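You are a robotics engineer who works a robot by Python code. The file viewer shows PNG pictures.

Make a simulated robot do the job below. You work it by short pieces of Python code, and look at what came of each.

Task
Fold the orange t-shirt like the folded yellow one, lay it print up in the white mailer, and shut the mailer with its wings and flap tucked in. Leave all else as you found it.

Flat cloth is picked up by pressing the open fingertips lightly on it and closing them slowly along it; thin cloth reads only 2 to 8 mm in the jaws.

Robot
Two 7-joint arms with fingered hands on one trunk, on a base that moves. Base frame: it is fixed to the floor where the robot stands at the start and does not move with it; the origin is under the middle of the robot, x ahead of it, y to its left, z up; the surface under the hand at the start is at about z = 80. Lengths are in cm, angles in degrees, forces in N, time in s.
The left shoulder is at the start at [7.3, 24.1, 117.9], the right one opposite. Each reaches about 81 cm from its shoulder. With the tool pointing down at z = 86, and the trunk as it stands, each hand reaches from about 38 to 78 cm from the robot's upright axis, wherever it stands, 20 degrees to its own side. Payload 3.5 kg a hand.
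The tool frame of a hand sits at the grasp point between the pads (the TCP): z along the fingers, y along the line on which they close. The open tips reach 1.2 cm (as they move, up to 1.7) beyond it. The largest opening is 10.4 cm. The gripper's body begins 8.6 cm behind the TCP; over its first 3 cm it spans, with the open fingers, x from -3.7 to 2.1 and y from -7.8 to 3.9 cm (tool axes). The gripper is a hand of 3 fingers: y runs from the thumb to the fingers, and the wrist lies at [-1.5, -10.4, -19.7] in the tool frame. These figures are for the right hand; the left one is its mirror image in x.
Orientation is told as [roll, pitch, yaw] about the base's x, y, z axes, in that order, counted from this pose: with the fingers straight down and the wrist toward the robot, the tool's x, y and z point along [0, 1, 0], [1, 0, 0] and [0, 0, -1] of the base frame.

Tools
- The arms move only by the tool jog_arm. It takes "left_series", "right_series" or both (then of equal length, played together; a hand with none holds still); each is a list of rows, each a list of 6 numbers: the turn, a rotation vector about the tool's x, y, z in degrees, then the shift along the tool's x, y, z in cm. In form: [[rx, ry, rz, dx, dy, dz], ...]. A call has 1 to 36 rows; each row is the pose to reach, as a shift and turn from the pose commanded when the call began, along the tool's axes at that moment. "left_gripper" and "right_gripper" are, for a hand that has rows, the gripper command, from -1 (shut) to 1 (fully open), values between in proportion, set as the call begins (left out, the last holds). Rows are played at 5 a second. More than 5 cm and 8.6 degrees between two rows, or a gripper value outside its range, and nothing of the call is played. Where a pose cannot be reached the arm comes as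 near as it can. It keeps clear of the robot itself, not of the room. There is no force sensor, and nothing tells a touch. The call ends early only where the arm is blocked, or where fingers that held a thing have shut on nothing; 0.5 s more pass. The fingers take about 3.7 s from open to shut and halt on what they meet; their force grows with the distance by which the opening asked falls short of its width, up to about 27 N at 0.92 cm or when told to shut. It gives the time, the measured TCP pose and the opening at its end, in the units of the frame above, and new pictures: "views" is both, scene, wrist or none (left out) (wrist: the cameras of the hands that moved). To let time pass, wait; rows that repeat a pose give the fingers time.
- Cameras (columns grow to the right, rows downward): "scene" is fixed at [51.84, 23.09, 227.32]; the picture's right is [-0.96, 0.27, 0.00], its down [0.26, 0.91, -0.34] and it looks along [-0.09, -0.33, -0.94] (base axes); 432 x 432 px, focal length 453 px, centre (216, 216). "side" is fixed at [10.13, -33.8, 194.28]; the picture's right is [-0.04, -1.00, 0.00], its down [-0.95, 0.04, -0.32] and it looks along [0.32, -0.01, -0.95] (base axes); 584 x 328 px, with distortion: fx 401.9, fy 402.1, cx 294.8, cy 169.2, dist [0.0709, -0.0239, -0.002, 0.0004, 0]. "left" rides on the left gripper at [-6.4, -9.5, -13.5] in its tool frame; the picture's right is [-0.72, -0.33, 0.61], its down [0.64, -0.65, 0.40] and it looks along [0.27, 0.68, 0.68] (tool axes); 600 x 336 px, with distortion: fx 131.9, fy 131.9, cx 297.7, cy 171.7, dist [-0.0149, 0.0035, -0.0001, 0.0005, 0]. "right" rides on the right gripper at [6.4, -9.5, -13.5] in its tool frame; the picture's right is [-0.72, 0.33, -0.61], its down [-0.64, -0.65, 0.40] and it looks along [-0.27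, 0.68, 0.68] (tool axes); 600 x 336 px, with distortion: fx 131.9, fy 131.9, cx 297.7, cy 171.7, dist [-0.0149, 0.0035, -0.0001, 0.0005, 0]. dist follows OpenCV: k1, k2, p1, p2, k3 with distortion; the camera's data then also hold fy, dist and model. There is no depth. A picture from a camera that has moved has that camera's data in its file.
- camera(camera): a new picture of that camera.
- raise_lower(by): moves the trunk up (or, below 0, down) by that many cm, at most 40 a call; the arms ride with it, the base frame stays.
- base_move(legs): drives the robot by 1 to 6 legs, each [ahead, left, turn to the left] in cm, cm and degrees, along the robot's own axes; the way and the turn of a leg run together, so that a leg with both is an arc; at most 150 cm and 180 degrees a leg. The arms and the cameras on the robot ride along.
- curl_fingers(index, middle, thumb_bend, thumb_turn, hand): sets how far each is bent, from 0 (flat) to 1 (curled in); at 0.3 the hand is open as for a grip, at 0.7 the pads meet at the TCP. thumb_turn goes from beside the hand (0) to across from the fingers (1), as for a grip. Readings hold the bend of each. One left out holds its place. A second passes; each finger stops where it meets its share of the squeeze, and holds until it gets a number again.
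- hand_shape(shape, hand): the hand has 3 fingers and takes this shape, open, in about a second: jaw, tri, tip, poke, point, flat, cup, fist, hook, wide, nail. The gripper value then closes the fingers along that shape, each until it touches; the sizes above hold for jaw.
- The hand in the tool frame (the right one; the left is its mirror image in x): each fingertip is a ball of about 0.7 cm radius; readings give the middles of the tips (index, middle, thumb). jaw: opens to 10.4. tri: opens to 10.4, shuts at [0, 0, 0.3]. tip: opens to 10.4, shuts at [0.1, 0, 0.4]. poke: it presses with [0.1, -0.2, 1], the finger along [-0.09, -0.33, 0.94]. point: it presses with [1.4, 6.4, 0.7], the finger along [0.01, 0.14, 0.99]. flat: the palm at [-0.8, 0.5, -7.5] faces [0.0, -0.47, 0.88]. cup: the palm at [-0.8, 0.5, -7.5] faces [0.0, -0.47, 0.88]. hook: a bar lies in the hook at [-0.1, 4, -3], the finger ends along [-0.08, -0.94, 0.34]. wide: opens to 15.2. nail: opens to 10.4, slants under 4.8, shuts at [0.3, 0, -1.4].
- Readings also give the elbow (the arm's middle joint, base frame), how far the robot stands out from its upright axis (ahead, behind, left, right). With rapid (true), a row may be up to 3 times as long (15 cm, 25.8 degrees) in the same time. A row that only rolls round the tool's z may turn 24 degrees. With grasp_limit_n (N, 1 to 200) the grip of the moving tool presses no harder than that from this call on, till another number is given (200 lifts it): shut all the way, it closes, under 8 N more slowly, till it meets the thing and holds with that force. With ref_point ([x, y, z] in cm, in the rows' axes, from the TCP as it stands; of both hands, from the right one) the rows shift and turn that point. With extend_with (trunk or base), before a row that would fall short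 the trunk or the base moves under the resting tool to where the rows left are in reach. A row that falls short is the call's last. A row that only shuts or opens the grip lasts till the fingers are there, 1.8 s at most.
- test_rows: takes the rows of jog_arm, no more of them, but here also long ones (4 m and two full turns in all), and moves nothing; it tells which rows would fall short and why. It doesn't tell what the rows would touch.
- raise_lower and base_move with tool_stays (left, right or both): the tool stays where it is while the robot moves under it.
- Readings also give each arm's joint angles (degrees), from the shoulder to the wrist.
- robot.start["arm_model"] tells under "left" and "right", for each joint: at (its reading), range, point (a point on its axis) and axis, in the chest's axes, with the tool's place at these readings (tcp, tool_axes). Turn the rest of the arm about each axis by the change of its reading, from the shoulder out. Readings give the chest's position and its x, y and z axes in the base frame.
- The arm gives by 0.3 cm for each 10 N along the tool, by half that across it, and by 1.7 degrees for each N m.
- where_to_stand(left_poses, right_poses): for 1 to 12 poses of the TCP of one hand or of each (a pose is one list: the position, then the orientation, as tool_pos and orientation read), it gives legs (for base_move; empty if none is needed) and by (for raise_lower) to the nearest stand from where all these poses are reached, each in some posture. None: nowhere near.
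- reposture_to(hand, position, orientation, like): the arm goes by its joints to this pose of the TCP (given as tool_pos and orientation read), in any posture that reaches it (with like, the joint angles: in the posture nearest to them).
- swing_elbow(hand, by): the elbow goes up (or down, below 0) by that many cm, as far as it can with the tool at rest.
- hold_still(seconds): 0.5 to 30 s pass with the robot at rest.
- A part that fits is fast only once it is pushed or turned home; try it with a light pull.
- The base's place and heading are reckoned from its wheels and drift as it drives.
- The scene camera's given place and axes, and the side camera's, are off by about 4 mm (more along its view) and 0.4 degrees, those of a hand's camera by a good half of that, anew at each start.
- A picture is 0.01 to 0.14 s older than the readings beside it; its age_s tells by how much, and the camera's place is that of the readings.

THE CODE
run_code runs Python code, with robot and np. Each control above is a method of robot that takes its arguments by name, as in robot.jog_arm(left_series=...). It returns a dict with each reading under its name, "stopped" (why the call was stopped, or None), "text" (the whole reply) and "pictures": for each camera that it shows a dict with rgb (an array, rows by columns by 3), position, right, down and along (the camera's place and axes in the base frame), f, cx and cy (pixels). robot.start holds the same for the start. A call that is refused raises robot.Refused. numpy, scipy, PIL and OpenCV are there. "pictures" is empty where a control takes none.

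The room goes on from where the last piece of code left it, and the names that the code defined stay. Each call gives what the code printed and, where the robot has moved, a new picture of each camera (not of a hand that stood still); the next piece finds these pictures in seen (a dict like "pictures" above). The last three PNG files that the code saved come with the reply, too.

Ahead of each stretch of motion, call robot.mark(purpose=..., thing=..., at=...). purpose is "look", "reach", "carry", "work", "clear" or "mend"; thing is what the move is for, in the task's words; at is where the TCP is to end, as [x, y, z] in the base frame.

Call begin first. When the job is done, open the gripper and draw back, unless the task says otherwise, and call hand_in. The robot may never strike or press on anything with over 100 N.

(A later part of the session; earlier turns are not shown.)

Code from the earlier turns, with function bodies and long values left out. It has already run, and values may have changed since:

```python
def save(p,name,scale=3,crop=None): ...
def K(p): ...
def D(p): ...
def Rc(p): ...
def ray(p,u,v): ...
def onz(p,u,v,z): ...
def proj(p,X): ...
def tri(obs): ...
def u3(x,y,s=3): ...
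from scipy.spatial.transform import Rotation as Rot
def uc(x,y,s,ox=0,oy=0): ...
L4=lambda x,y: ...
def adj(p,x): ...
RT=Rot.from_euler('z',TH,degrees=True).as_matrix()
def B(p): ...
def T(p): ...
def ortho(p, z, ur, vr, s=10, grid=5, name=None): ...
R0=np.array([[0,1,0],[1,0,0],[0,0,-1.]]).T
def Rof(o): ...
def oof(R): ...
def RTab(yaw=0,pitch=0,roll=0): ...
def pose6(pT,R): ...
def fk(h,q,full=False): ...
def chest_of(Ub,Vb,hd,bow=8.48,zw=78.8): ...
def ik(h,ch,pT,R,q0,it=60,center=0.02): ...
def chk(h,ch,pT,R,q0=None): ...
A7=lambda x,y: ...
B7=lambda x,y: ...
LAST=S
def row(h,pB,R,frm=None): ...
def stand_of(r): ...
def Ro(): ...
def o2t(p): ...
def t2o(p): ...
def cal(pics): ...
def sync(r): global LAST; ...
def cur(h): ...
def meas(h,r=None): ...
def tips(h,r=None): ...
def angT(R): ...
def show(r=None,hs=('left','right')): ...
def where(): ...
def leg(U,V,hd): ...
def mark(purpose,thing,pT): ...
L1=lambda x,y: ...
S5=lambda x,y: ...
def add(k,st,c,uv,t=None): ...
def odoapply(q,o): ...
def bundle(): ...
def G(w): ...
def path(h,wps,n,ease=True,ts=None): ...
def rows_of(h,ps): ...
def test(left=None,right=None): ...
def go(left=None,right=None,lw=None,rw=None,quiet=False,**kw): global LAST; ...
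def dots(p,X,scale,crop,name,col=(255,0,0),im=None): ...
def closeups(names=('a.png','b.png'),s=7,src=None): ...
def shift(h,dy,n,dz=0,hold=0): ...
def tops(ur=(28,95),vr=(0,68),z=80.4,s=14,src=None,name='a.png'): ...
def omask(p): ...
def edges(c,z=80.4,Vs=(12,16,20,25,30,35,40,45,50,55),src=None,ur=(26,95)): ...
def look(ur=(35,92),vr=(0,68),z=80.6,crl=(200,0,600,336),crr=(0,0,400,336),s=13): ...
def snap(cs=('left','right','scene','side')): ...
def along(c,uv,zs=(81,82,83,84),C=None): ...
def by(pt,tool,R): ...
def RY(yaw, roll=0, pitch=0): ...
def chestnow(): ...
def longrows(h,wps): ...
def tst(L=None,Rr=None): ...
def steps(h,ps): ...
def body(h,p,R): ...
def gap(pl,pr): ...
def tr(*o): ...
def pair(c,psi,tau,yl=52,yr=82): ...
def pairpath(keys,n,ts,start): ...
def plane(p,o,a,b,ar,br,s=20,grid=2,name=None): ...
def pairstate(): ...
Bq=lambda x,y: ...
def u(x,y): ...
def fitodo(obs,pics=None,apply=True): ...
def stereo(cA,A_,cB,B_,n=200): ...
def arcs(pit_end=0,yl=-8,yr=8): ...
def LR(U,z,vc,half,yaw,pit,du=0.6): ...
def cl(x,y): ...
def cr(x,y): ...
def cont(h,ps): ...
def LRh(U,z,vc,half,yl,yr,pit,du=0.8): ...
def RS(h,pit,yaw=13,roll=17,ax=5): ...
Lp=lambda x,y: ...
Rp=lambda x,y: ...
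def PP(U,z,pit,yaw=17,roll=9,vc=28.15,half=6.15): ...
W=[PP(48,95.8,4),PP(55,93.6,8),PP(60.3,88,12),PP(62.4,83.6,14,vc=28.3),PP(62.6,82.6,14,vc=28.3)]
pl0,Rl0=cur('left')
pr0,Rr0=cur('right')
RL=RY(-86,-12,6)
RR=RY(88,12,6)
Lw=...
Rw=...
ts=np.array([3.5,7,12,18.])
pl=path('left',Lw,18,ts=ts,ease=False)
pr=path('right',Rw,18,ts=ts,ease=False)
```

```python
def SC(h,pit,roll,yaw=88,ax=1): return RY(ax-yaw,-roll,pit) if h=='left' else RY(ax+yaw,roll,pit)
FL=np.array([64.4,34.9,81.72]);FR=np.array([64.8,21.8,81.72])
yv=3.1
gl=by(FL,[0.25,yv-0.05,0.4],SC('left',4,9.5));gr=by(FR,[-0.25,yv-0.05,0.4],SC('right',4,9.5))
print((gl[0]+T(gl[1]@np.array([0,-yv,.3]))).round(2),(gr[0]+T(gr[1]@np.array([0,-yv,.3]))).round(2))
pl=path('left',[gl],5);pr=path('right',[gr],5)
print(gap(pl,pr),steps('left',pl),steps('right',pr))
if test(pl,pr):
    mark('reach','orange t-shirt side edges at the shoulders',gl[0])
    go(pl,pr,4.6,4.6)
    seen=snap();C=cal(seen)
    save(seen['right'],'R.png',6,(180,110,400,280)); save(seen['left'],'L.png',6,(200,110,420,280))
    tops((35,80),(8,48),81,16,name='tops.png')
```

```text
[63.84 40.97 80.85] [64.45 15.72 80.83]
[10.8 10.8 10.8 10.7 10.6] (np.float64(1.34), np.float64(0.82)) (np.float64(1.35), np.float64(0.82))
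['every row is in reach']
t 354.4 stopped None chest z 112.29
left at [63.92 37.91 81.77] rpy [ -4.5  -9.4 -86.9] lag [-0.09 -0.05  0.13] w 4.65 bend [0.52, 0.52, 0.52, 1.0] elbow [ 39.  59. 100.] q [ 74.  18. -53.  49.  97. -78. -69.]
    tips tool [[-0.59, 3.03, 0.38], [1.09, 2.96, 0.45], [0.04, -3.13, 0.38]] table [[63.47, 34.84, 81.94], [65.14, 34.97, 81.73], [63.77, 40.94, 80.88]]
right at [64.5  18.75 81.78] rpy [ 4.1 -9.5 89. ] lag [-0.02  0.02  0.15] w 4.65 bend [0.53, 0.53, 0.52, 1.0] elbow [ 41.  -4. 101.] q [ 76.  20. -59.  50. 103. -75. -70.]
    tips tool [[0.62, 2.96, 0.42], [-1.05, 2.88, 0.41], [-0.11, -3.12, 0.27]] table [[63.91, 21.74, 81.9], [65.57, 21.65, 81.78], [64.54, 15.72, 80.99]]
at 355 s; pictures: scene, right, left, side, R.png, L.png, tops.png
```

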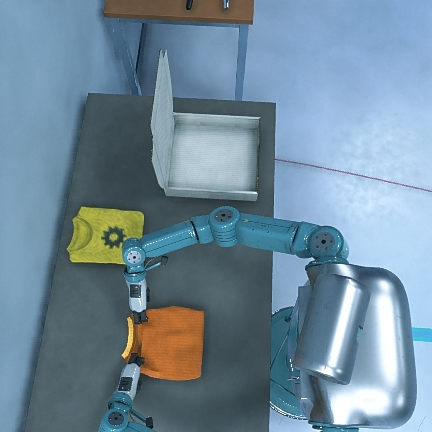

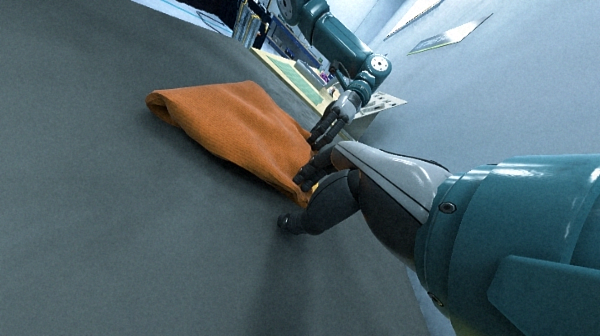

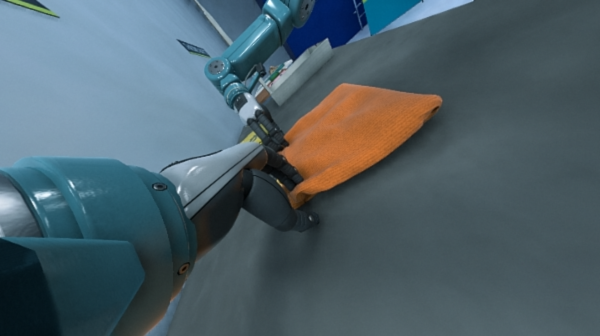

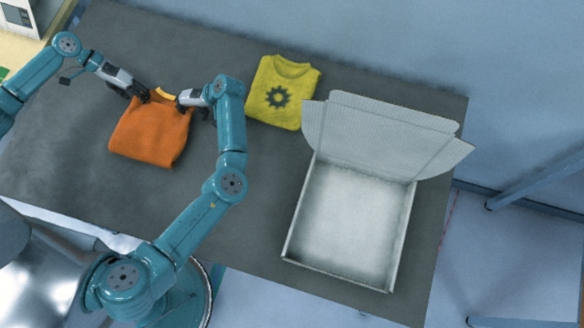

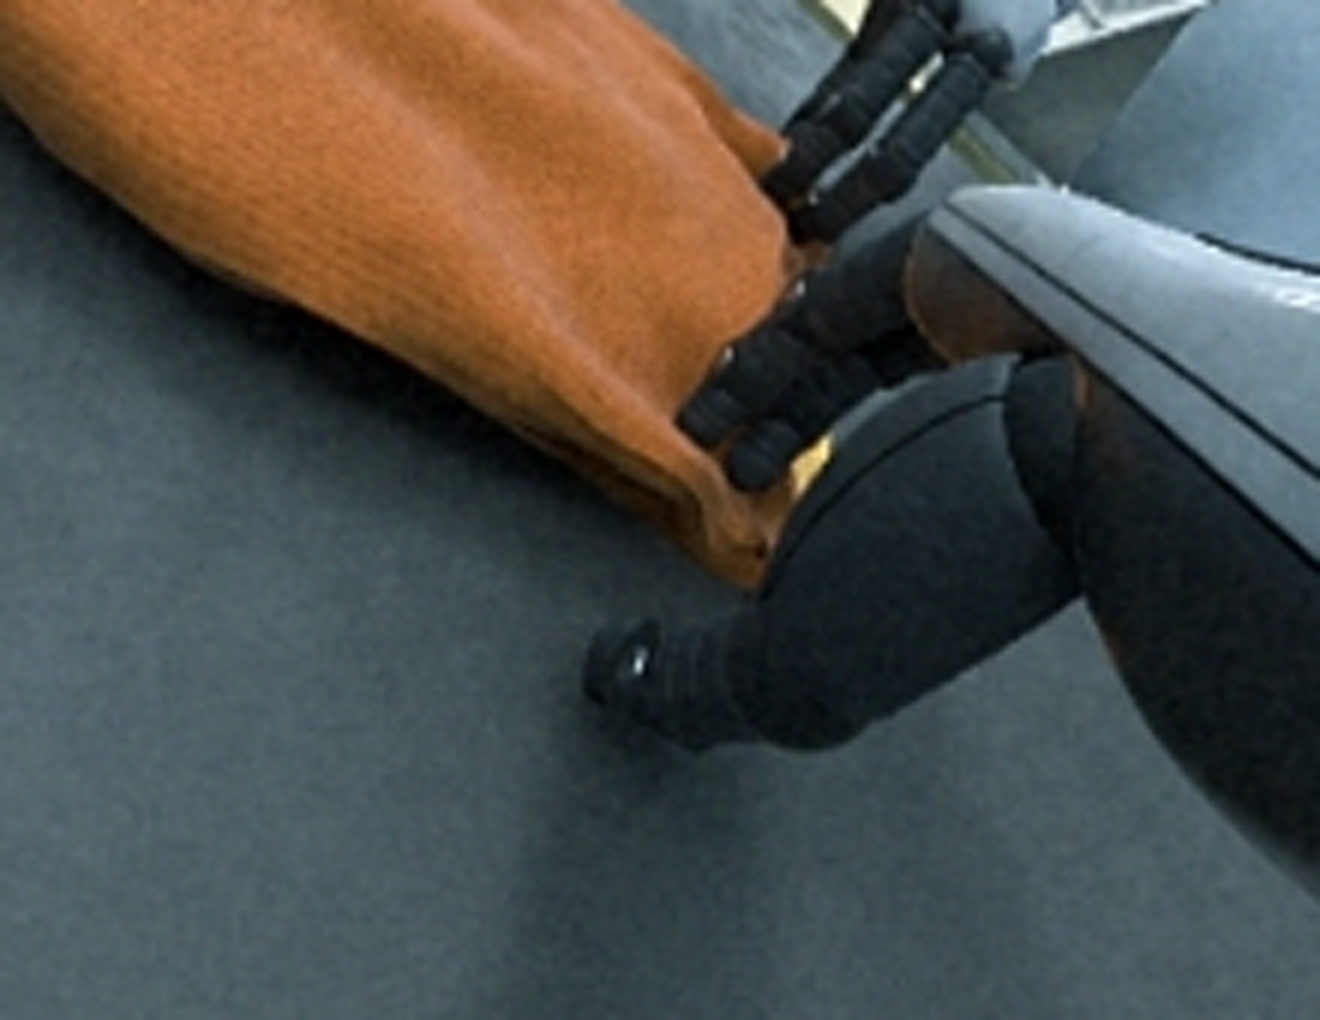

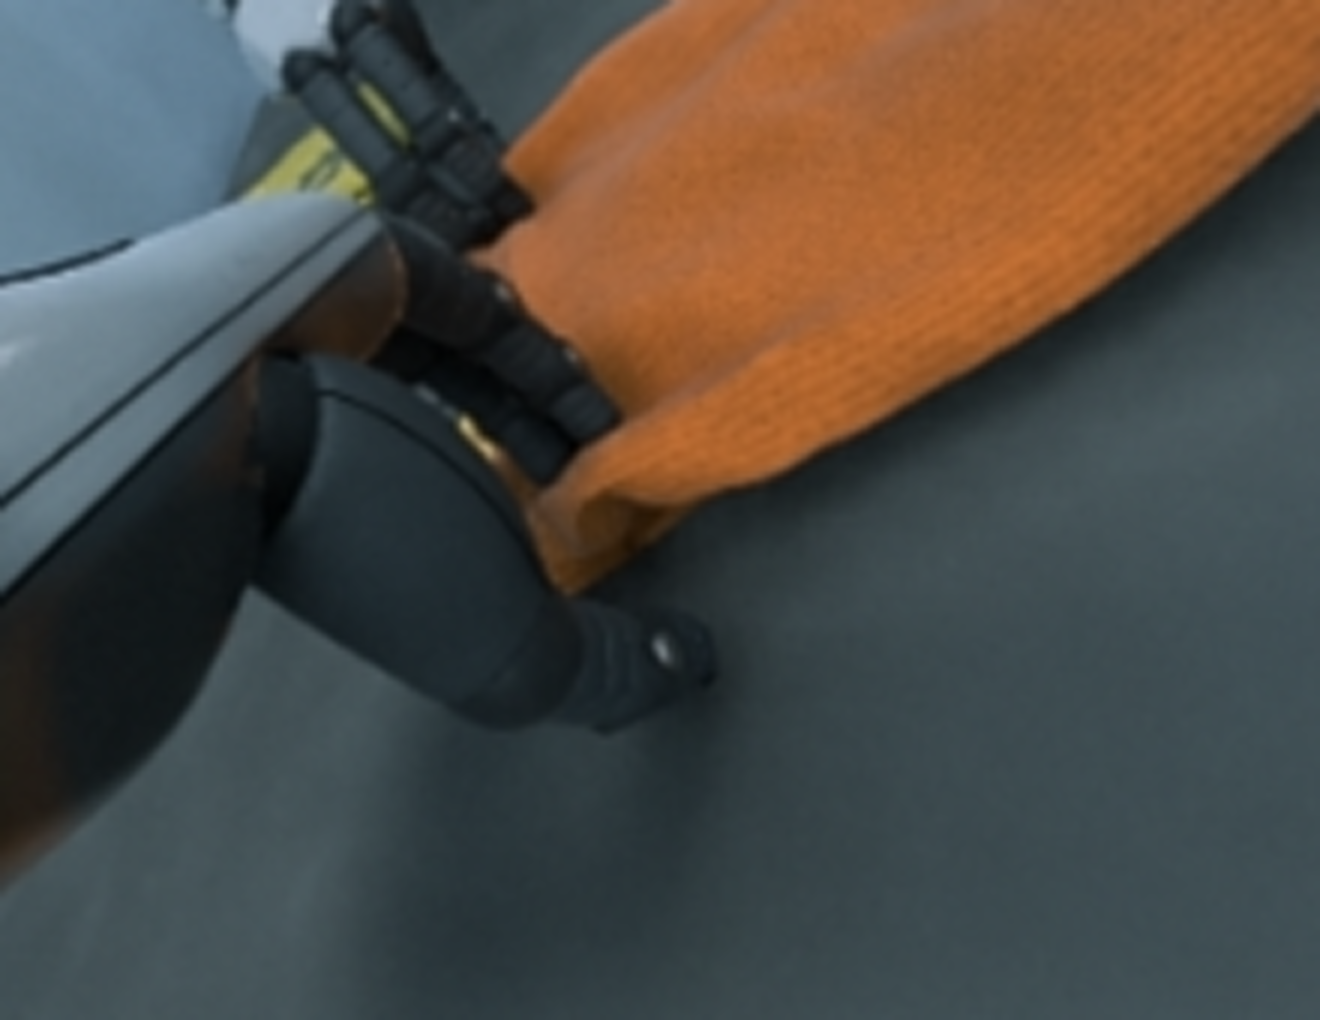

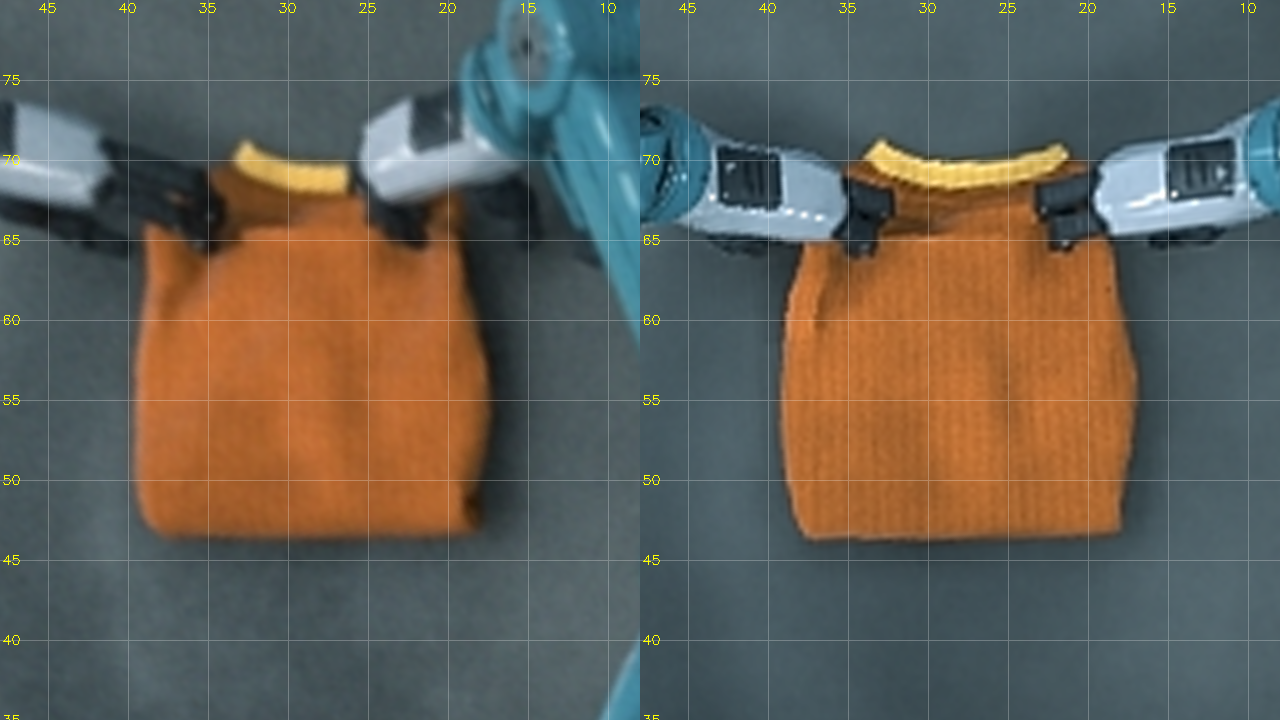

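```python
for x,y in((580,592),(640,550),(690,512)): along('left',uc(x,y,6,200,110),[80.1,80.4],C=C)
for x,y in((745,588),(690,555),(600,495)): along('right',uc(x,y,6,180,110),[80.1,80.4],C=C)
```

```text
left [296.2 208.2] [[66.1, 37.5, 80.1], [65.9, 37.7, 80.4]]
left [306.2 201.2] [[64.2, 37.4, 80.1], [64.0, 37.7, 80.4]]
left [314.6 194.9] [[62.7, 37.3, 80.1], [62.6, 37.5, 80.4]]
right [303.8 207.6] [[67.5, 19.7, 80.1], [67.3, 19.5, 80.4]]
right [294.6 202.1] [[65.7, 19.6, 80.1], [65.6, 19.3, 80.4]]
right [279.6 192.1] [[63.0, 19.5, 80.1], [62.9, 19.2, 80.4]]
at 355 s; pictures: none, as the robot has not moved
```

```python
FL=np.array([64.3,34.2,81.62]);FR=np.array([64.8,22.8,81.62])
gl=by(FL,[0.25,yv-0.05,0.4],SC('left',4,9.5));gr=by(FR,[-0.25,yv-0.05,0.4],SC('right',4,9.5))
pl0,_=cur('left');pr0,_=cur('right')
pl=[(pl0+[0,-0.1,0.7],gl[1]),(gl[0]+[0,0.1,0.8],gl[1]),(gl[0]+[0,0,0.3],gl[1]),gl];pr=[(pr0+[0,0.1,0.7],gr[1]),(gr[0]+[0,-0.1,0.8],gr[1]),(gr[0]+[0,0,0.3],gr[1]),gr]
go(pl,pr)
n=11;pl=[];pr=[]
for i in range(1,n+1):
    w=max(0.2,4.65-3.0*0.2*i);y=w/2+0.8;d=2*y
    zf=np.interp(i,[0,4,8],[81.6,81.55,81.5]);zt=np.interp(i,[0,6,8],[80.62,80.62,80.75])
    ro=min(26,np.degrees(np.arcsin((zf-zt)/d))+1.0);o=np.interp(i,[0,8],[0,0.4])
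    pl.append(by([FL[0],FL[1]+o,zf],[0.25,y-0.05,0.4],SC('left',4,ro)));pr.append(by([FR[0],FR[1]-o,zf],[-0.25,y-0.05,0.4],SC('right',4,ro)))
    print(i,round(w,1),round(ro,1),(pl[-1][0]+T(pl[-1][1]@np.array([0,-y,.3]))).round(2))
print(gap(pl,pr),steps('left',pl),steps('right',pr))
if test(pl,pr):
    go(pl,pr,0,0)
    seen=snap();C=cal(seen)
    save(seen['right'],'R.png',6,(180,110,400,280)); save(seen['left'],'L.png',6,(200,110,420,280))
    tops((35,80),(8,48),81,16,name='tops.png')
```

```text
t 356.0 stopped None chest z 112.29
left at [63.86 37.23 81.72] rpy [ -4.5  -9.4 -86.8] lag [-0.06 -0.03  0.18] w 4.65 bend [0.52, 0.52, 0.52, 1.0] elbow [ 39.  59. 100.] q [ 74.  17. -53.  50.  97. -78. -68.]
    tips tool [[-0.59, 3.03, 0.38], [1.09, 2.96, 0.45], [0.04, -3.13, 0.38]] table [[63.41, 34.16, 81.89], [65.08, 34.29, 81.68], [63.7, 40.25, 80.83]]
right at [64.57 19.68 81.76] rpy [ 4.1 -9.5 89. ] lag [ 0.05 -0.05  0.23] w 4.56 bend [0.52, 0.53, 0.52, 1.0] elbow [ 41.  -3. 101.] q [ 76.  19. -59.  49. 102. -75. -69.]
    tips tool [[0.62, 2.96, 0.42], [-1.05, 2.88, 0.41], [-0.11, -3.12, 0.27]] table [[63.98, 22.67, 81.88], [65.64, 22.58, 81.76], [64.61, 16.64, 80.97]]
1 4.1 10.9 [63.77 39.76 80.67]
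2 3.5 11.9 [63.8  39.2  80.68]
3 2.9 13.2 [63.83 38.65 80.69]
4 2.2 15.0 [63.86 38.09 80.7 ]
5 1.6 17.4 [63.89 37.53 80.71]
6 1.0 21.0 [63.92 36.96 80.72]
7 0.4 24.8 [63.95 36.4  80.79]
8 0.2 25.6 [63.97 36.22 80.86]
9 0.2 25.6 [63.97 36.22 80.86]
10 0.2 25.6 [63.97 36.22 80.86]
11 0.2 25.6 [63.97 36.22 80.86]
[8.7 8.4 8.  7.8 7.6 7.6 7.7 7.7 7.7 7.7 7.7] (np.float64(0.25), np.float64(3.84)) (np.float64(0.25), np.float64(3.84))
['every row is in reach']
t 358.7 stopped None chest z 112.29
left at [63.93 35.48 81.87] rpy [ -5.1 -25.7 -87. ] lag [-0.11 -0.05  0.35] w 0.0 bend [0.69, 0.7, 0.68, 1.0] elbow [39. 58. 98.] q [ 70.  14. -44.  41. 106. -79. -82.]
    tips tool [[-0.62, 0.29, 0.45], [1.35, 0.32, 0.42], [-0.07, -1.24, 0.38]] table [[63.29, 35.02, 81.64], [65.26, 35.03, 81.52], [63.78, 36.43, 81.0]]
right at [64.6  21.48 81.91] rpy [  4.2 -25.6  88.9] lag [0.04 0.03 0.4 ] w 0.0 bend [0.69, 0.71, 0.68, 1.0] elbow [40. -3. 98.] q [ 71.  17. -50.  42. 112. -76. -82.]
    tips tool [[0.74, 0.42, 0.35], [-0.71, 0.35, 0.39], [0.11, -1.11, 0.26]] table [[63.85, 22.01, 81.83], [65.29, 21.98, 81.66], [64.46, 20.59, 81.2]]
at 359 s; pictures: scene, right, left, side, R.png, L.png, tops.png
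```

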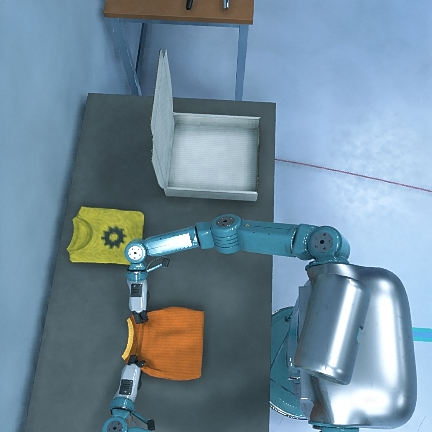

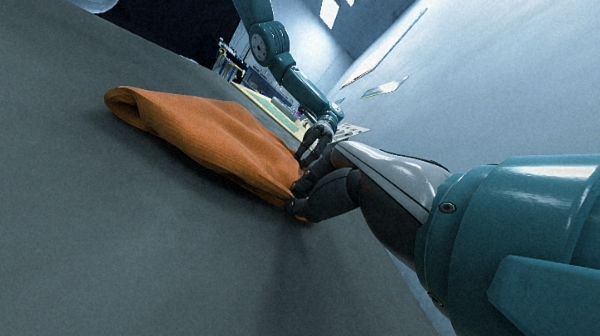

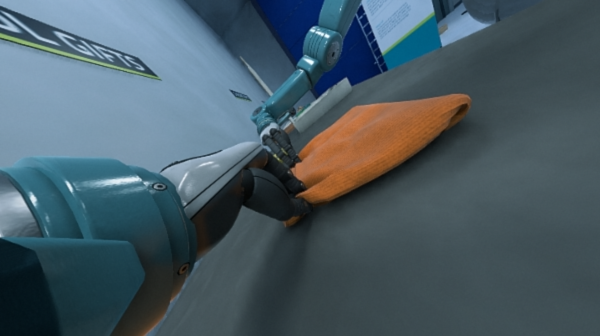

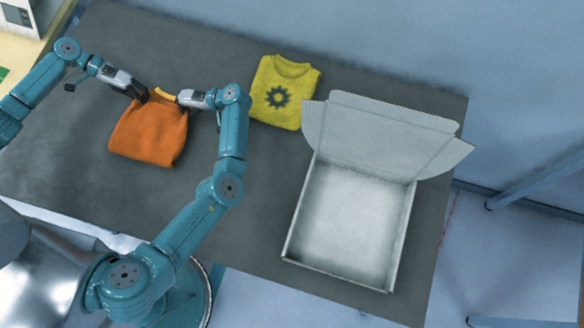

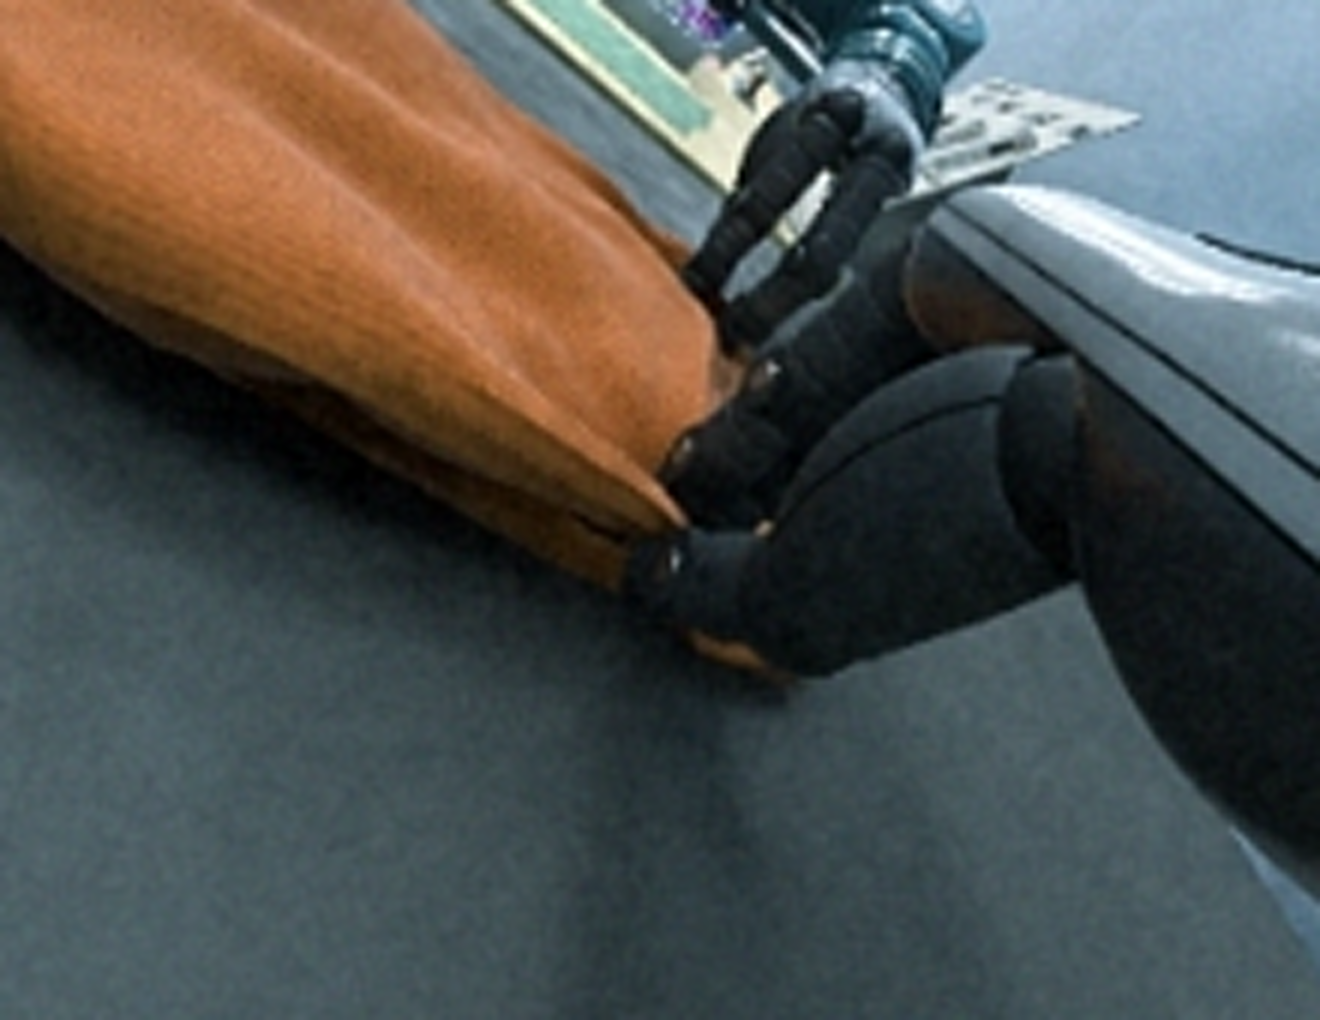

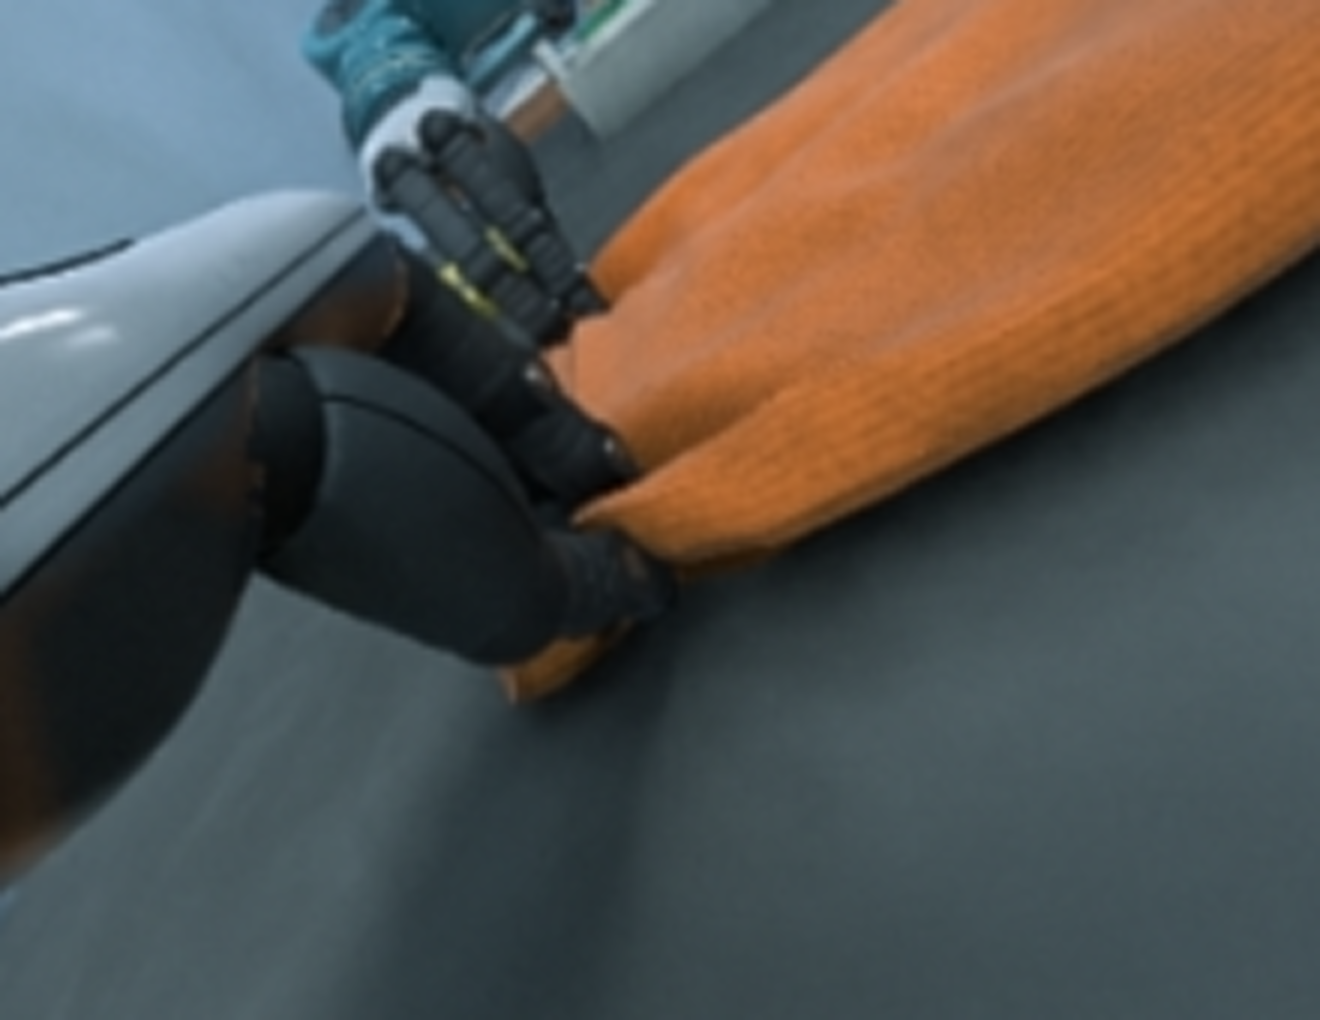

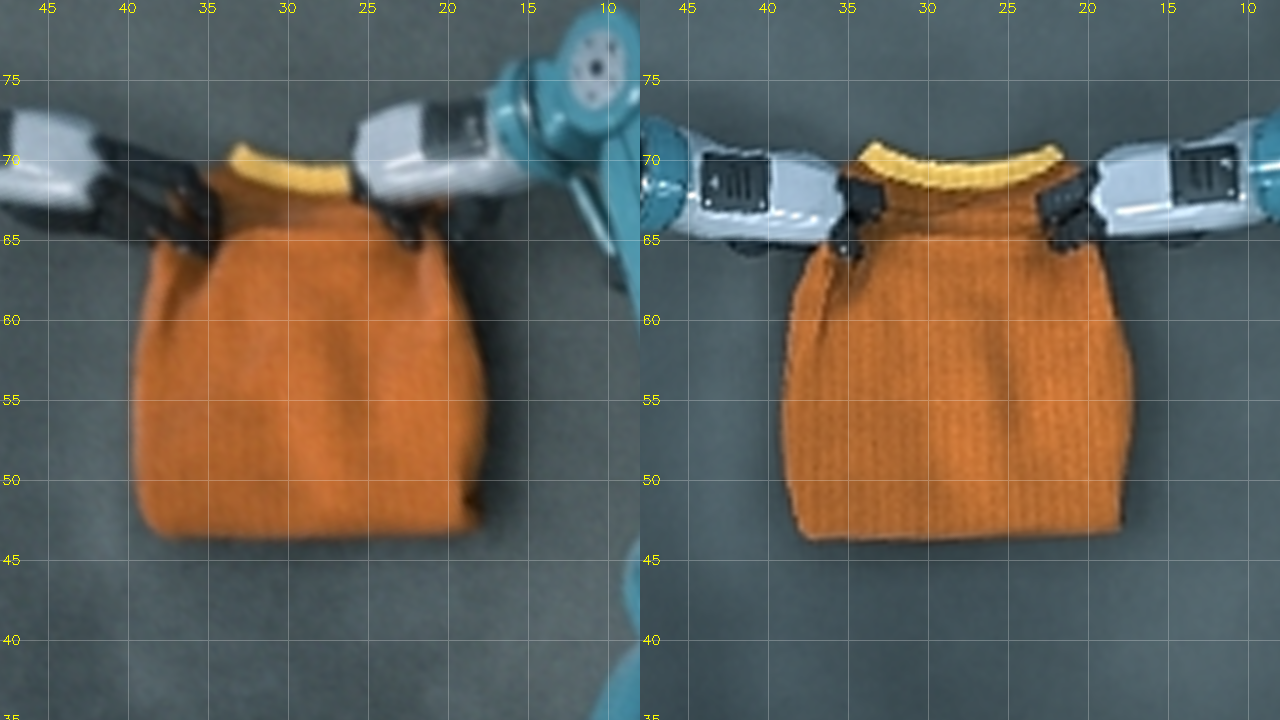

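```python
pl0,_=cur('left');pr0,_=cur('right')
pl=path('left',[(pl0+[-0.2,0,3],SC('left',-2,25.6)),(pl0+[-1.3,0,6.5],SC('left',-14,25.6))],6);pr=path('right',[(pr0+[-0.2,0,3],SC('right',-2,25.6)),(pr0+[-1.3,0,6.5],SC('right',-14,25.6))],6)
print(gap(pl,pr),steps('left',pl),steps('right',pr))
if test(pl,pr):
    mark('carry','folded orange t-shirt',pl[-1][0])
    go(pl,pr)
    seen=snap();C=cal(seen)
    save(seen['right'],'R.png',4,(100,60,430,310)); save(seen['left'],'L.png',4,(170,60,500,310))
    tops((35,80),(8,48),81,16,name='tops.png')
```

```text
[7.7 7.7 7.7 7.7 7.6 7.6] (np.float64(1.53), np.float64(3.67)) (np.float64(1.53), np.float64(3.67))
['every row is in reach']
t 360.5 stopped None chest z 112.2
left at [62.71 35.57 88.11] rpy [ 12.5 -26.4 -86.8] lag [-0.03  0.04  0.09] w 0.0 bend [0.69, 0.7, 0.68, 1.0] elbow [34. 66. 96.] q [ 62.  30. -44.  82. 100. -59. -65.]
    tips tool [[-0.62, 0.29, 0.45], [1.44, 0.42, 0.41], [-0.07, -1.24, 0.38]] table [[62.23, 35.03, 87.73], [64.22, 35.24, 88.22], [62.67, 36.51, 87.21]]
right at [63.28 21.4  88.07] rpy [-13.6 -25.9  89. ] lag [ 0.01 -0.06  0.06] w 0.0 bend [0.68, 0.72, 0.7, 1.0] elbow [ 36. -11.  97.] q [ 65.  34. -50.  83. 104. -54. -66.]
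    tips tool [[0.67, 0.41, 0.5], [-1.2, -0.16, 0.18], [-0.07, -0.97, 0.34]] table [[62.75, 22.06, 87.67], [64.48, 21.19, 88.1], [63.41, 20.66, 87.36]]
at 362 s; pictures: scene, right, left, side, R.png, L.png, tops.png
```

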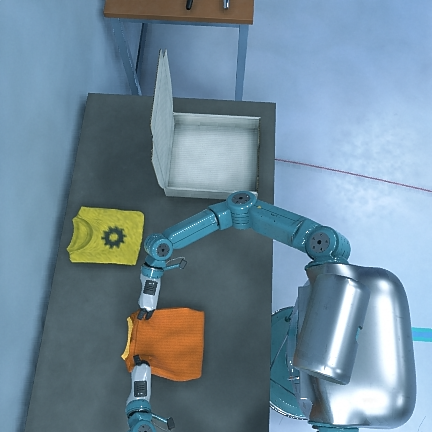

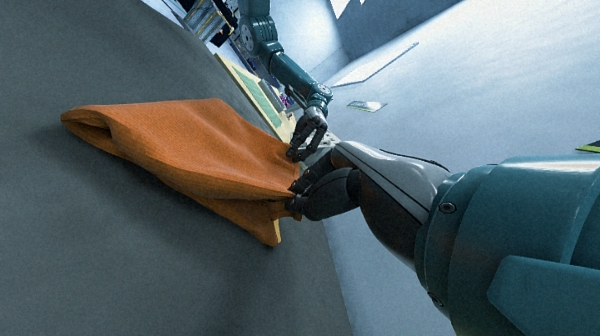

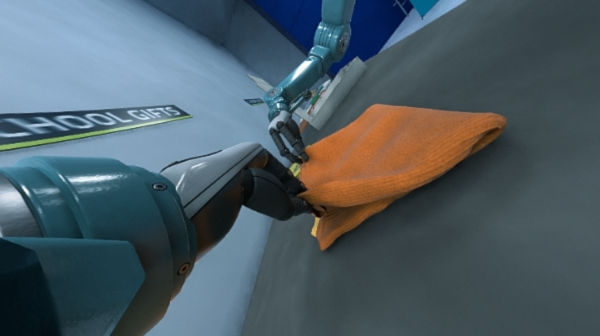

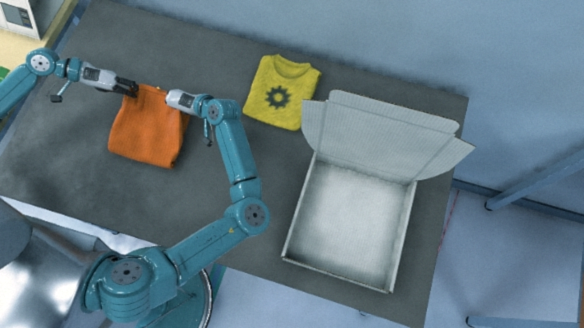

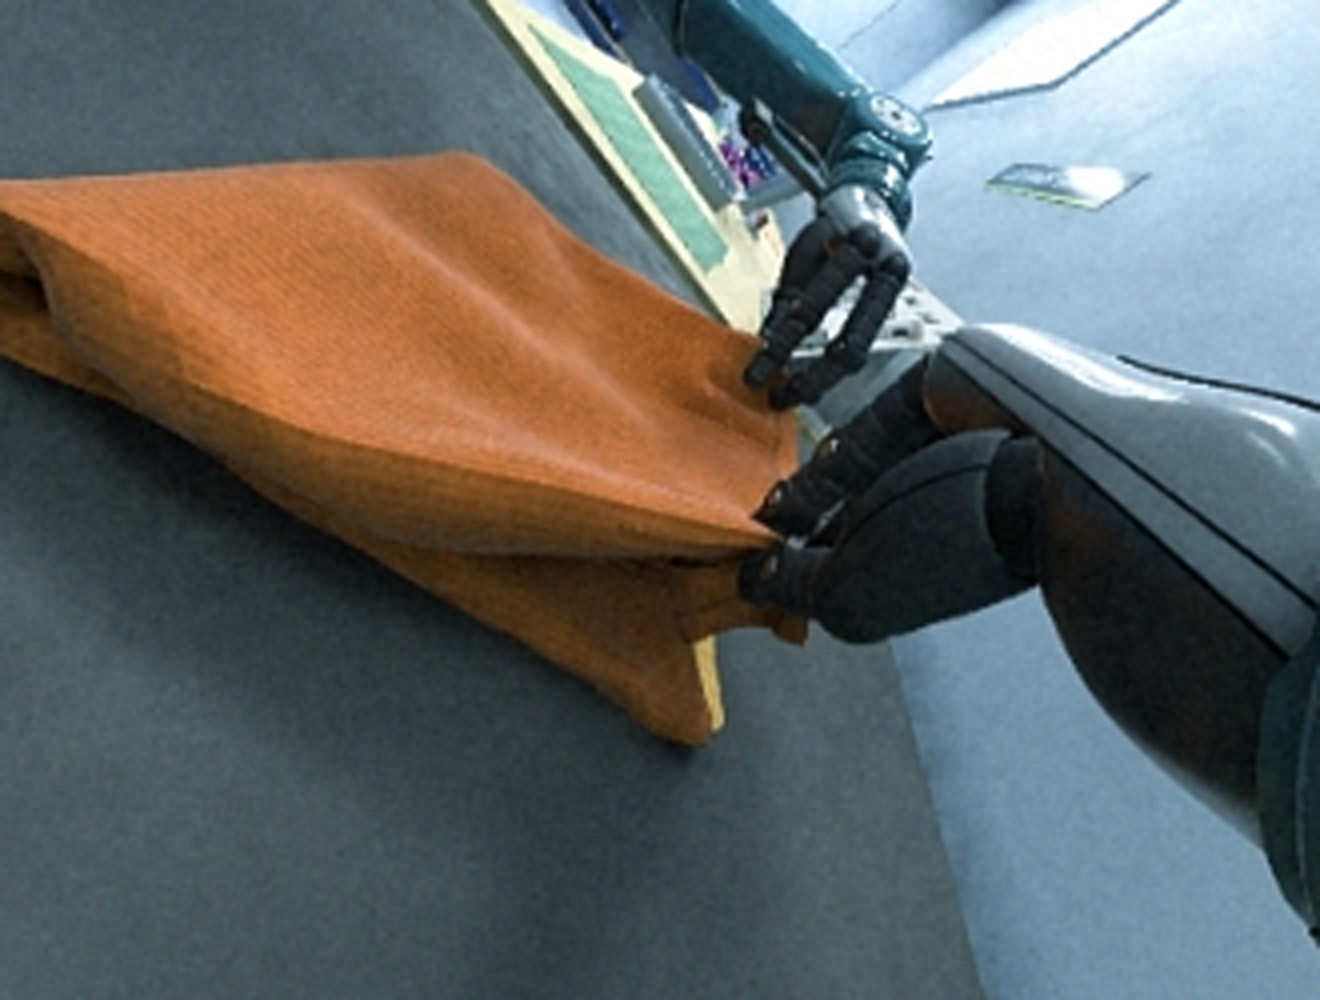

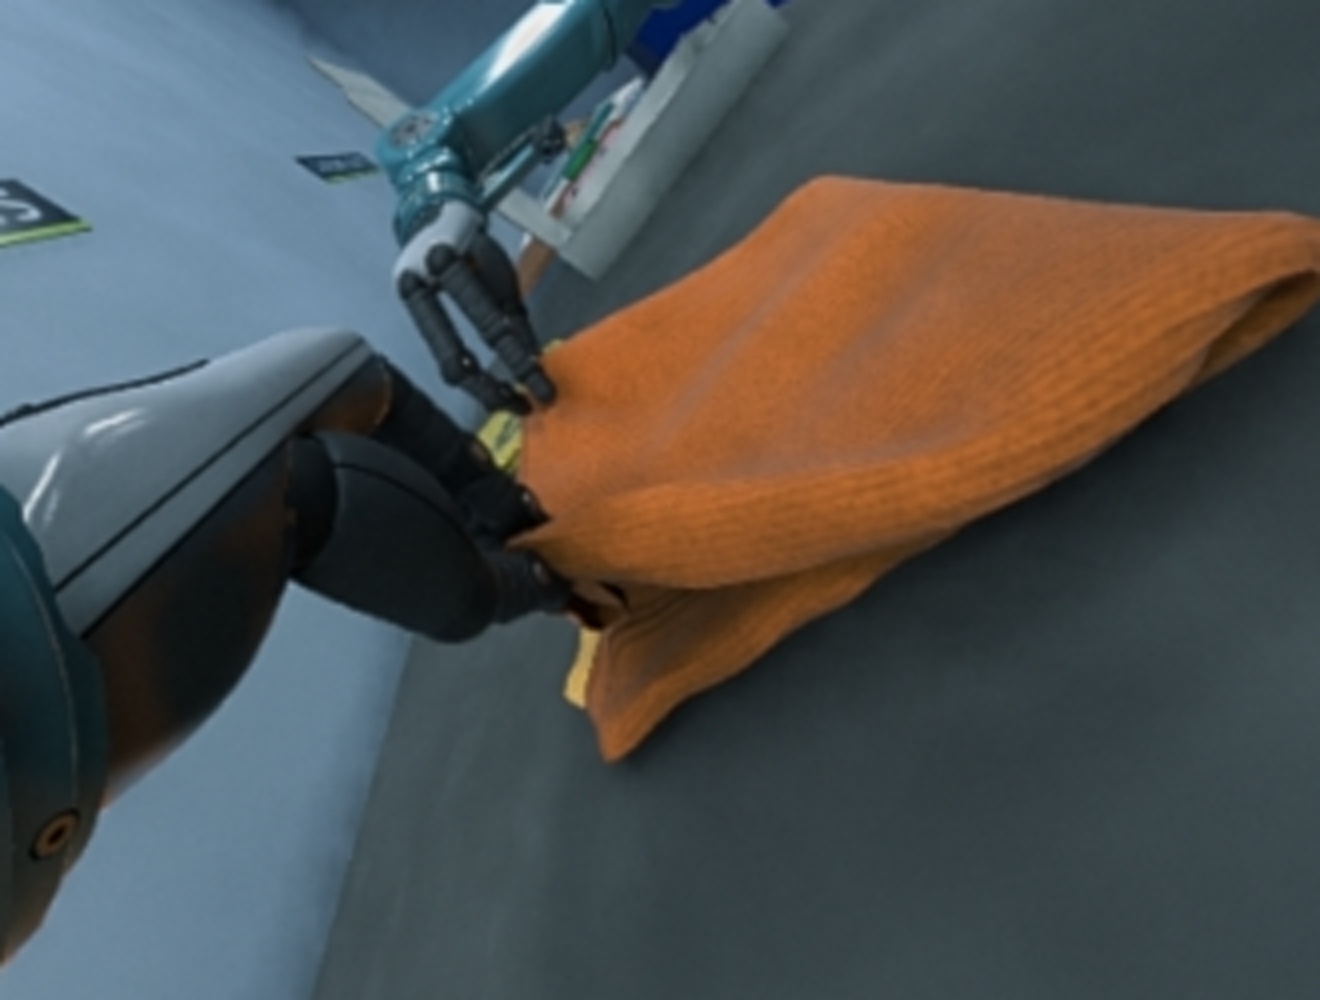

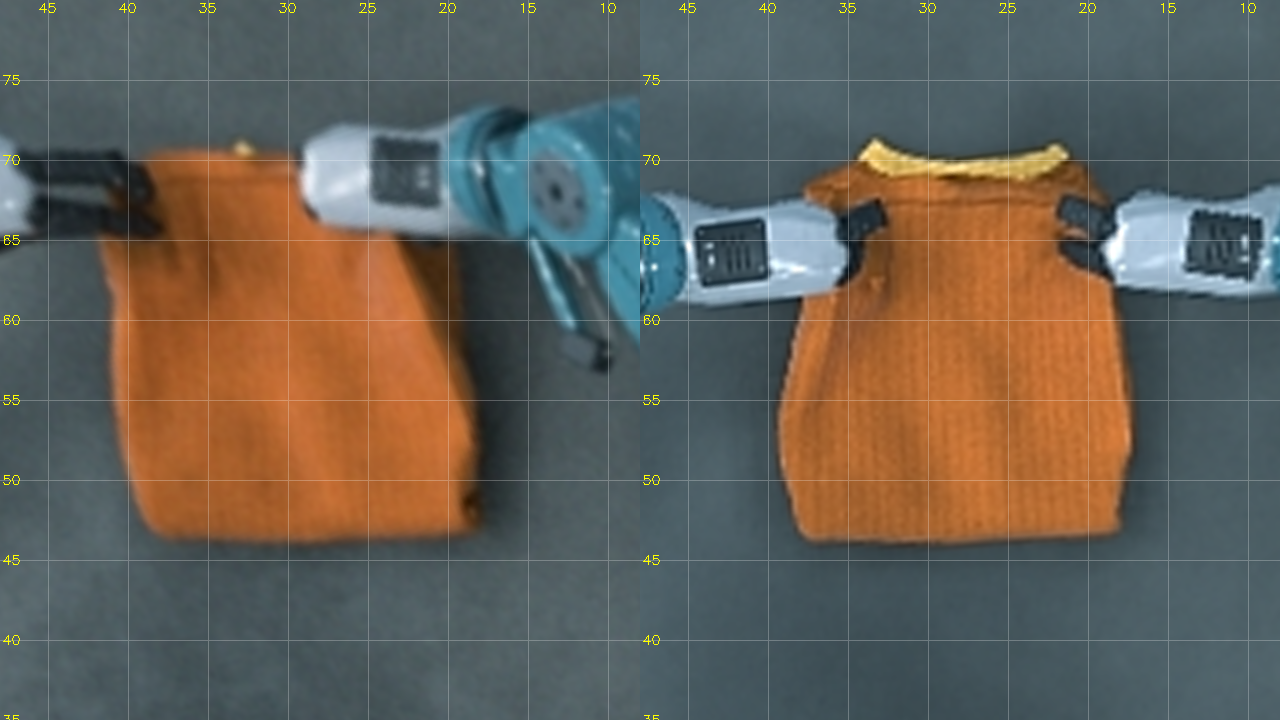

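```python
c=np.array([57.3,28.2,82.3])
for y0 in(135,150):
    W=[(c+[0,0,5],RY(y0,0,0))]+[(c,RY(y0-k*30,0,0)) for k in range(7)]
    kw=dict(right_series=longrows('right',W))
    print(y0,[l for l in robot.test_rows(**kw)['text'].split('\n') if 'fingertips' not in l])
ch=chestnow();q=np.array(LAST['right_joint angles'],float)
for y in range(105,136,15): q=chk('right',ch,c,RY(y,0,0),q)
for y in range(120,-46,-15): q=chk('right',ch,c,RY(y,0,0),q)
```

```text
135 ['every row is in reach']
150 ['every row is in reach']
right [57.3 28.2 82.3] err 0.00 margin 39 [ 79.  16. -70.  69.  95. -73. -58.] elbow [ 42.  -1. 101.]
right [57.3 28.2 82.3] err 0.00 margin 33 [ 82.  10. -72.  58. 102. -82. -76.] elbow [ 43.   2. 103.]
right [57.3 28.2 82.3] err 0.00 margin 25 [ 86.   3. -77.  44. 107. -90. -95.] elbow [ 43.   6. 104.]
right [57.3 28.2 82.3] err 0.00 margin 33 [ 84.  10. -75.  58. 105. -80. -77.] elbow [ 43.   2. 103.]
right [57.3 28.2 82.3] err 0.00 margin 39 [ 81.  16. -74.  69.  99. -71. -58.] elbow [ 42.  -2. 102.]
right [57.3 28.2 82.3] err 0.00 margin 44 [ 80.  21. -75.  80.  91. -63. -38.] elbow [ 41.  -4. 102.]
right [57.3 28.2 82.3] err 0.00 margin 47 [ 79.  24. -76.  88.  79. -57. -15.] elbow [ 41.  -6. 102.]
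right [57.3 28.2 82.3] err 0.00 margin 49 [ 79.  26. -77.  95.  64. -57.   9.] elbow [ 40.  -6. 101.]
right [57.3 28.2 82.3] err 0.00 margin 44 [ 77.  25. -77. 100.  50. -63.  31.] elbow [ 40.  -6. 101.]
right [57.3 28.2 82.3] err 0.00 margin 42 [ 77.  23. -78. 102.  40. -71.  51.] elbow [ 40.  -5. 100.]
right [57.3 28.2 82.3] err 0.00 margin 34 [ 78.  19. -81. 103.  34. -81.  68.] elbow [ 41.  -3. 100.]
right [57.3 28.2 82.3] err 0.00 margin 26 [ 83.  15. -87. 100.  35. -89.  86.] elbow [ 42.  -1. 102.]
right [57.3 28.2 82.3] err 0.00 margin 21 [ 90.  10. -95.  96.  42. -94. 104.] elbow [ 43.   2. 105.]
right [57.3 28.2 82.3] err 0.00 margin 19 [  97.    4. -103.   89.   53.  -96.  120.] elbow [ 44.   5. 108.]
right [57.3 28.2 82.3] err 0.00 margin 18 [ 101.   -2. -108.   81.   64.  -97.  132.] elbow [ 44.   8. 110.]
at 363 s; pictures: scene, side
```

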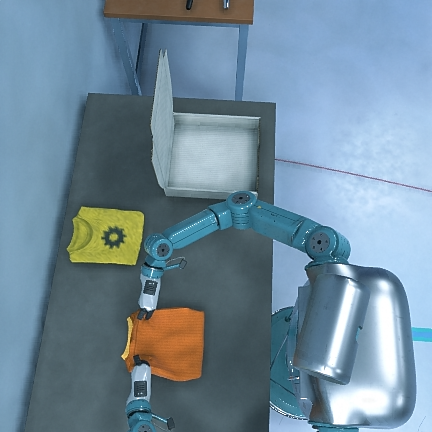

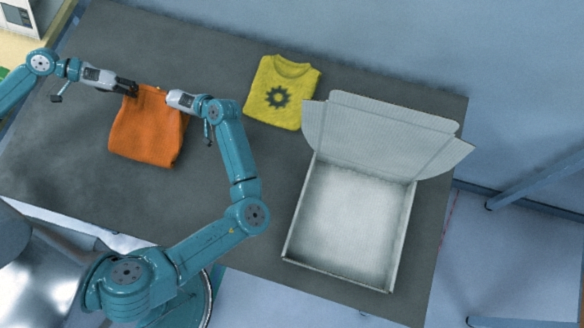

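```python
def RP(h,pit,toe=20,ax=0):
    s=-1 if h=='left' else 1
    return RT@(Rot.from_euler('z',ax,degrees=True)*Rot.from_euler('y',pit,degrees=True)*Rot.from_euler('x',s*toe,degrees=True)).as_matrix()@R0
print(T(RP('right',-85)[:,2]),T(RP('right',-85)[:,1]))
ch0=chestnow();pb,hd=where()
def chs(U,V,dz=0): return (ch0[0]+B(np.array([U-pb[0],V-pb[1],dz])),ch0[1])
for Ub,dz in((-21.5,0),(-28,0),(-34,0)):
    print('base',Ub)
    for h,s in(('left',1),('right',-1)):
        q=np.array([40,35,-40,100,60,-30,0.])
        for P,pit in(([15,28+s*8,82],-85),([22.3,28+s*6.2,80.7],-85),([26,28+s*6.2,92],-60),([36,28+s*6.2,100],-30),([38,28+s*6.2,107],-20)):
            q=chk(h,chs(Ub,27.4,dz),P,RP(h,pit),q)
```

```text
[ 0.94  0.34 -0.08] [0.09 0.   1.  ]
base -21.5
left [15, 36, 82] err 0.00 margin 36 [-19.  13. -27. 104.   7.  52. -11.] elbow [-26.  57.  85.]
left [22.3, 34.2, 80.7] err 0.00 margin 32 [ -5.   9. -29.  93.  11.  49. -11.] elbow [-19.  55.  82.]
left [26, 34.2, 92] err 0.00 margin 11 [ -9.  -6. -20. 133.   7. -17.  -9.] elbow [-21.  48.  83.]
left [36, 34.2, 100] err 0.00 margin 19 [ 43.   1. -23. 125.   4. -84.  30.] elbow [ 5. 52. 87.]
left [38, 34.2, 107] err 0.00 margin 18 [ 69.  10. -29. 113.  23. -97.  46.] elbow [14. 56. 98.]
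right [15, 20, 82] err 0.00 margin 34 [-21.  11. -25. 104.   6.  53. -11.] elbow [-26.  -1.  85.]
right [22.3, 21.8, 80.7] err 0.00 margin 31 [ -7.   8. -27.  94.  10.  50. -12.] elbow [-19.   1.  83.]
right [26, 21.8, 92] err 0.00 margin 9 [-11.  -7. -19. 135.   6. -16.  -9.] elbow [-21.   8.  83.]
right [36, 21.8, 100] err 0.00 margin 17 [ 42.   1. -21. 127.   2. -85.  30.] elbow [ 6.  4. 87.]
right [38, 21.8, 107] err 0.00 margin 16 [ 67.  11. -27. 115.  21. -99.  46.] elbow [15.  0. 97.]
base -28
left [15, 36, 82] err 0.00 margin 34 [ -8.  11. -27.  98.  11.  48. -10.] elbow [-27.  56.  83.]
left [22.3, 34.2, 80.7] err 0.00 margin 31 [  6.   8. -29.  84.  14.  48. -10.] elbow [-20.  54.  82.]
left [26, 34.2, 92] err 0.00 margin 16 [  4.  -7. -17. 123.   7. -19.  -5.] elbow [-20.  48.  82.]
left [36, 34.2, 100] err 0.00 margin 24 [ 50.   1. -21. 109.   7. -75.  29.] elbow [ 2. 52. 90.]
left [38, 34.2, 107] err 0.00 margin 28 [ 72.   6. -27.  96.  22. -87.  39.] elbow [ 8. 54. 99.]
right [15, 20, 82] err 0.00 margin 33 [-11.  10. -25.  99.   9.  48. -10.] elbow [-27.  -0.  83.]
right [22.3, 21.8, 80.7] err 0.00 margin 30 [  4.   7. -27.  86.  13.  48. -10.] elbow [-20.   1.  82.]
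right [26, 21.8, 92] err 0.00 margin 16 [  2.  -7. -15. 125.   6. -19.  -5.] elbow [-20.   8.  82.]
right [36, 21.8, 100] err 0.00 margin 24 [ 48.   1. -19. 112.   5. -76.  28.] elbow [ 2.  4. 89.]
right [38, 21.8, 107] err 0.00 margin 26 [ 71.   7. -24.  99.  20. -89.  39.] elbow [ 9.  2. 99.]
base -34
left [15, 36, 82] err 0.00 margin 34 [  3.  11. -28.  91.  15.  45.  -9.] elbow [-28.  56.  82.]
left [22.3, 34.2, 80.7] err 0.00 margin 29 [ 17.   6. -31.  73.  18.  48.  -9.] elbow [-20.  54.  82.]
left [26, 34.2, 92] err 0.00 margin 16 [ 15.  -7. -14. 111.  11. -19.  -6.] elbow [-21.  47.  82.]
left [36, 34.2, 100] err 0.00 margin 23 [ 57.  -0. -20.  93.   9. -66.  26.] elbow [-2. 51. 93.]
left [38, 34.2, 107] err 0.00 margin 26 [ 78.   3. -26.  77.  22. -77.  33.] elbow [  4.  53. 102.]
right [15, 20, 82] err 0.00 margin 33 [  0.  10. -25.  92.  13.  45.  -9.] elbow [-28.  -0.  82.]
right [22.3, 21.8, 80.7] err 0.00 margin 29 [ 15.   6. -28.  75.  17.  48.  -9.] elbow [-20.   2.  82.]
right [26, 21.8, 92] err 0.00 margin 16 [ 14.  -7. -13. 113.   9. -19.  -5.] elbow [-20.   8.  82.]
right [36, 21.8, 100] err 0.00 margin 23 [ 56.   0. -17.  96.   8. -68.  26.] elbow [-1.  5. 92.]
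right [38, 21.8, 107] err 0.00 margin 27 [ 77.   4. -23.  81.  20. -79.  33.] elbow [  4.   3. 101.]
at 363 s; pictures: none, as the robot has not moved
```

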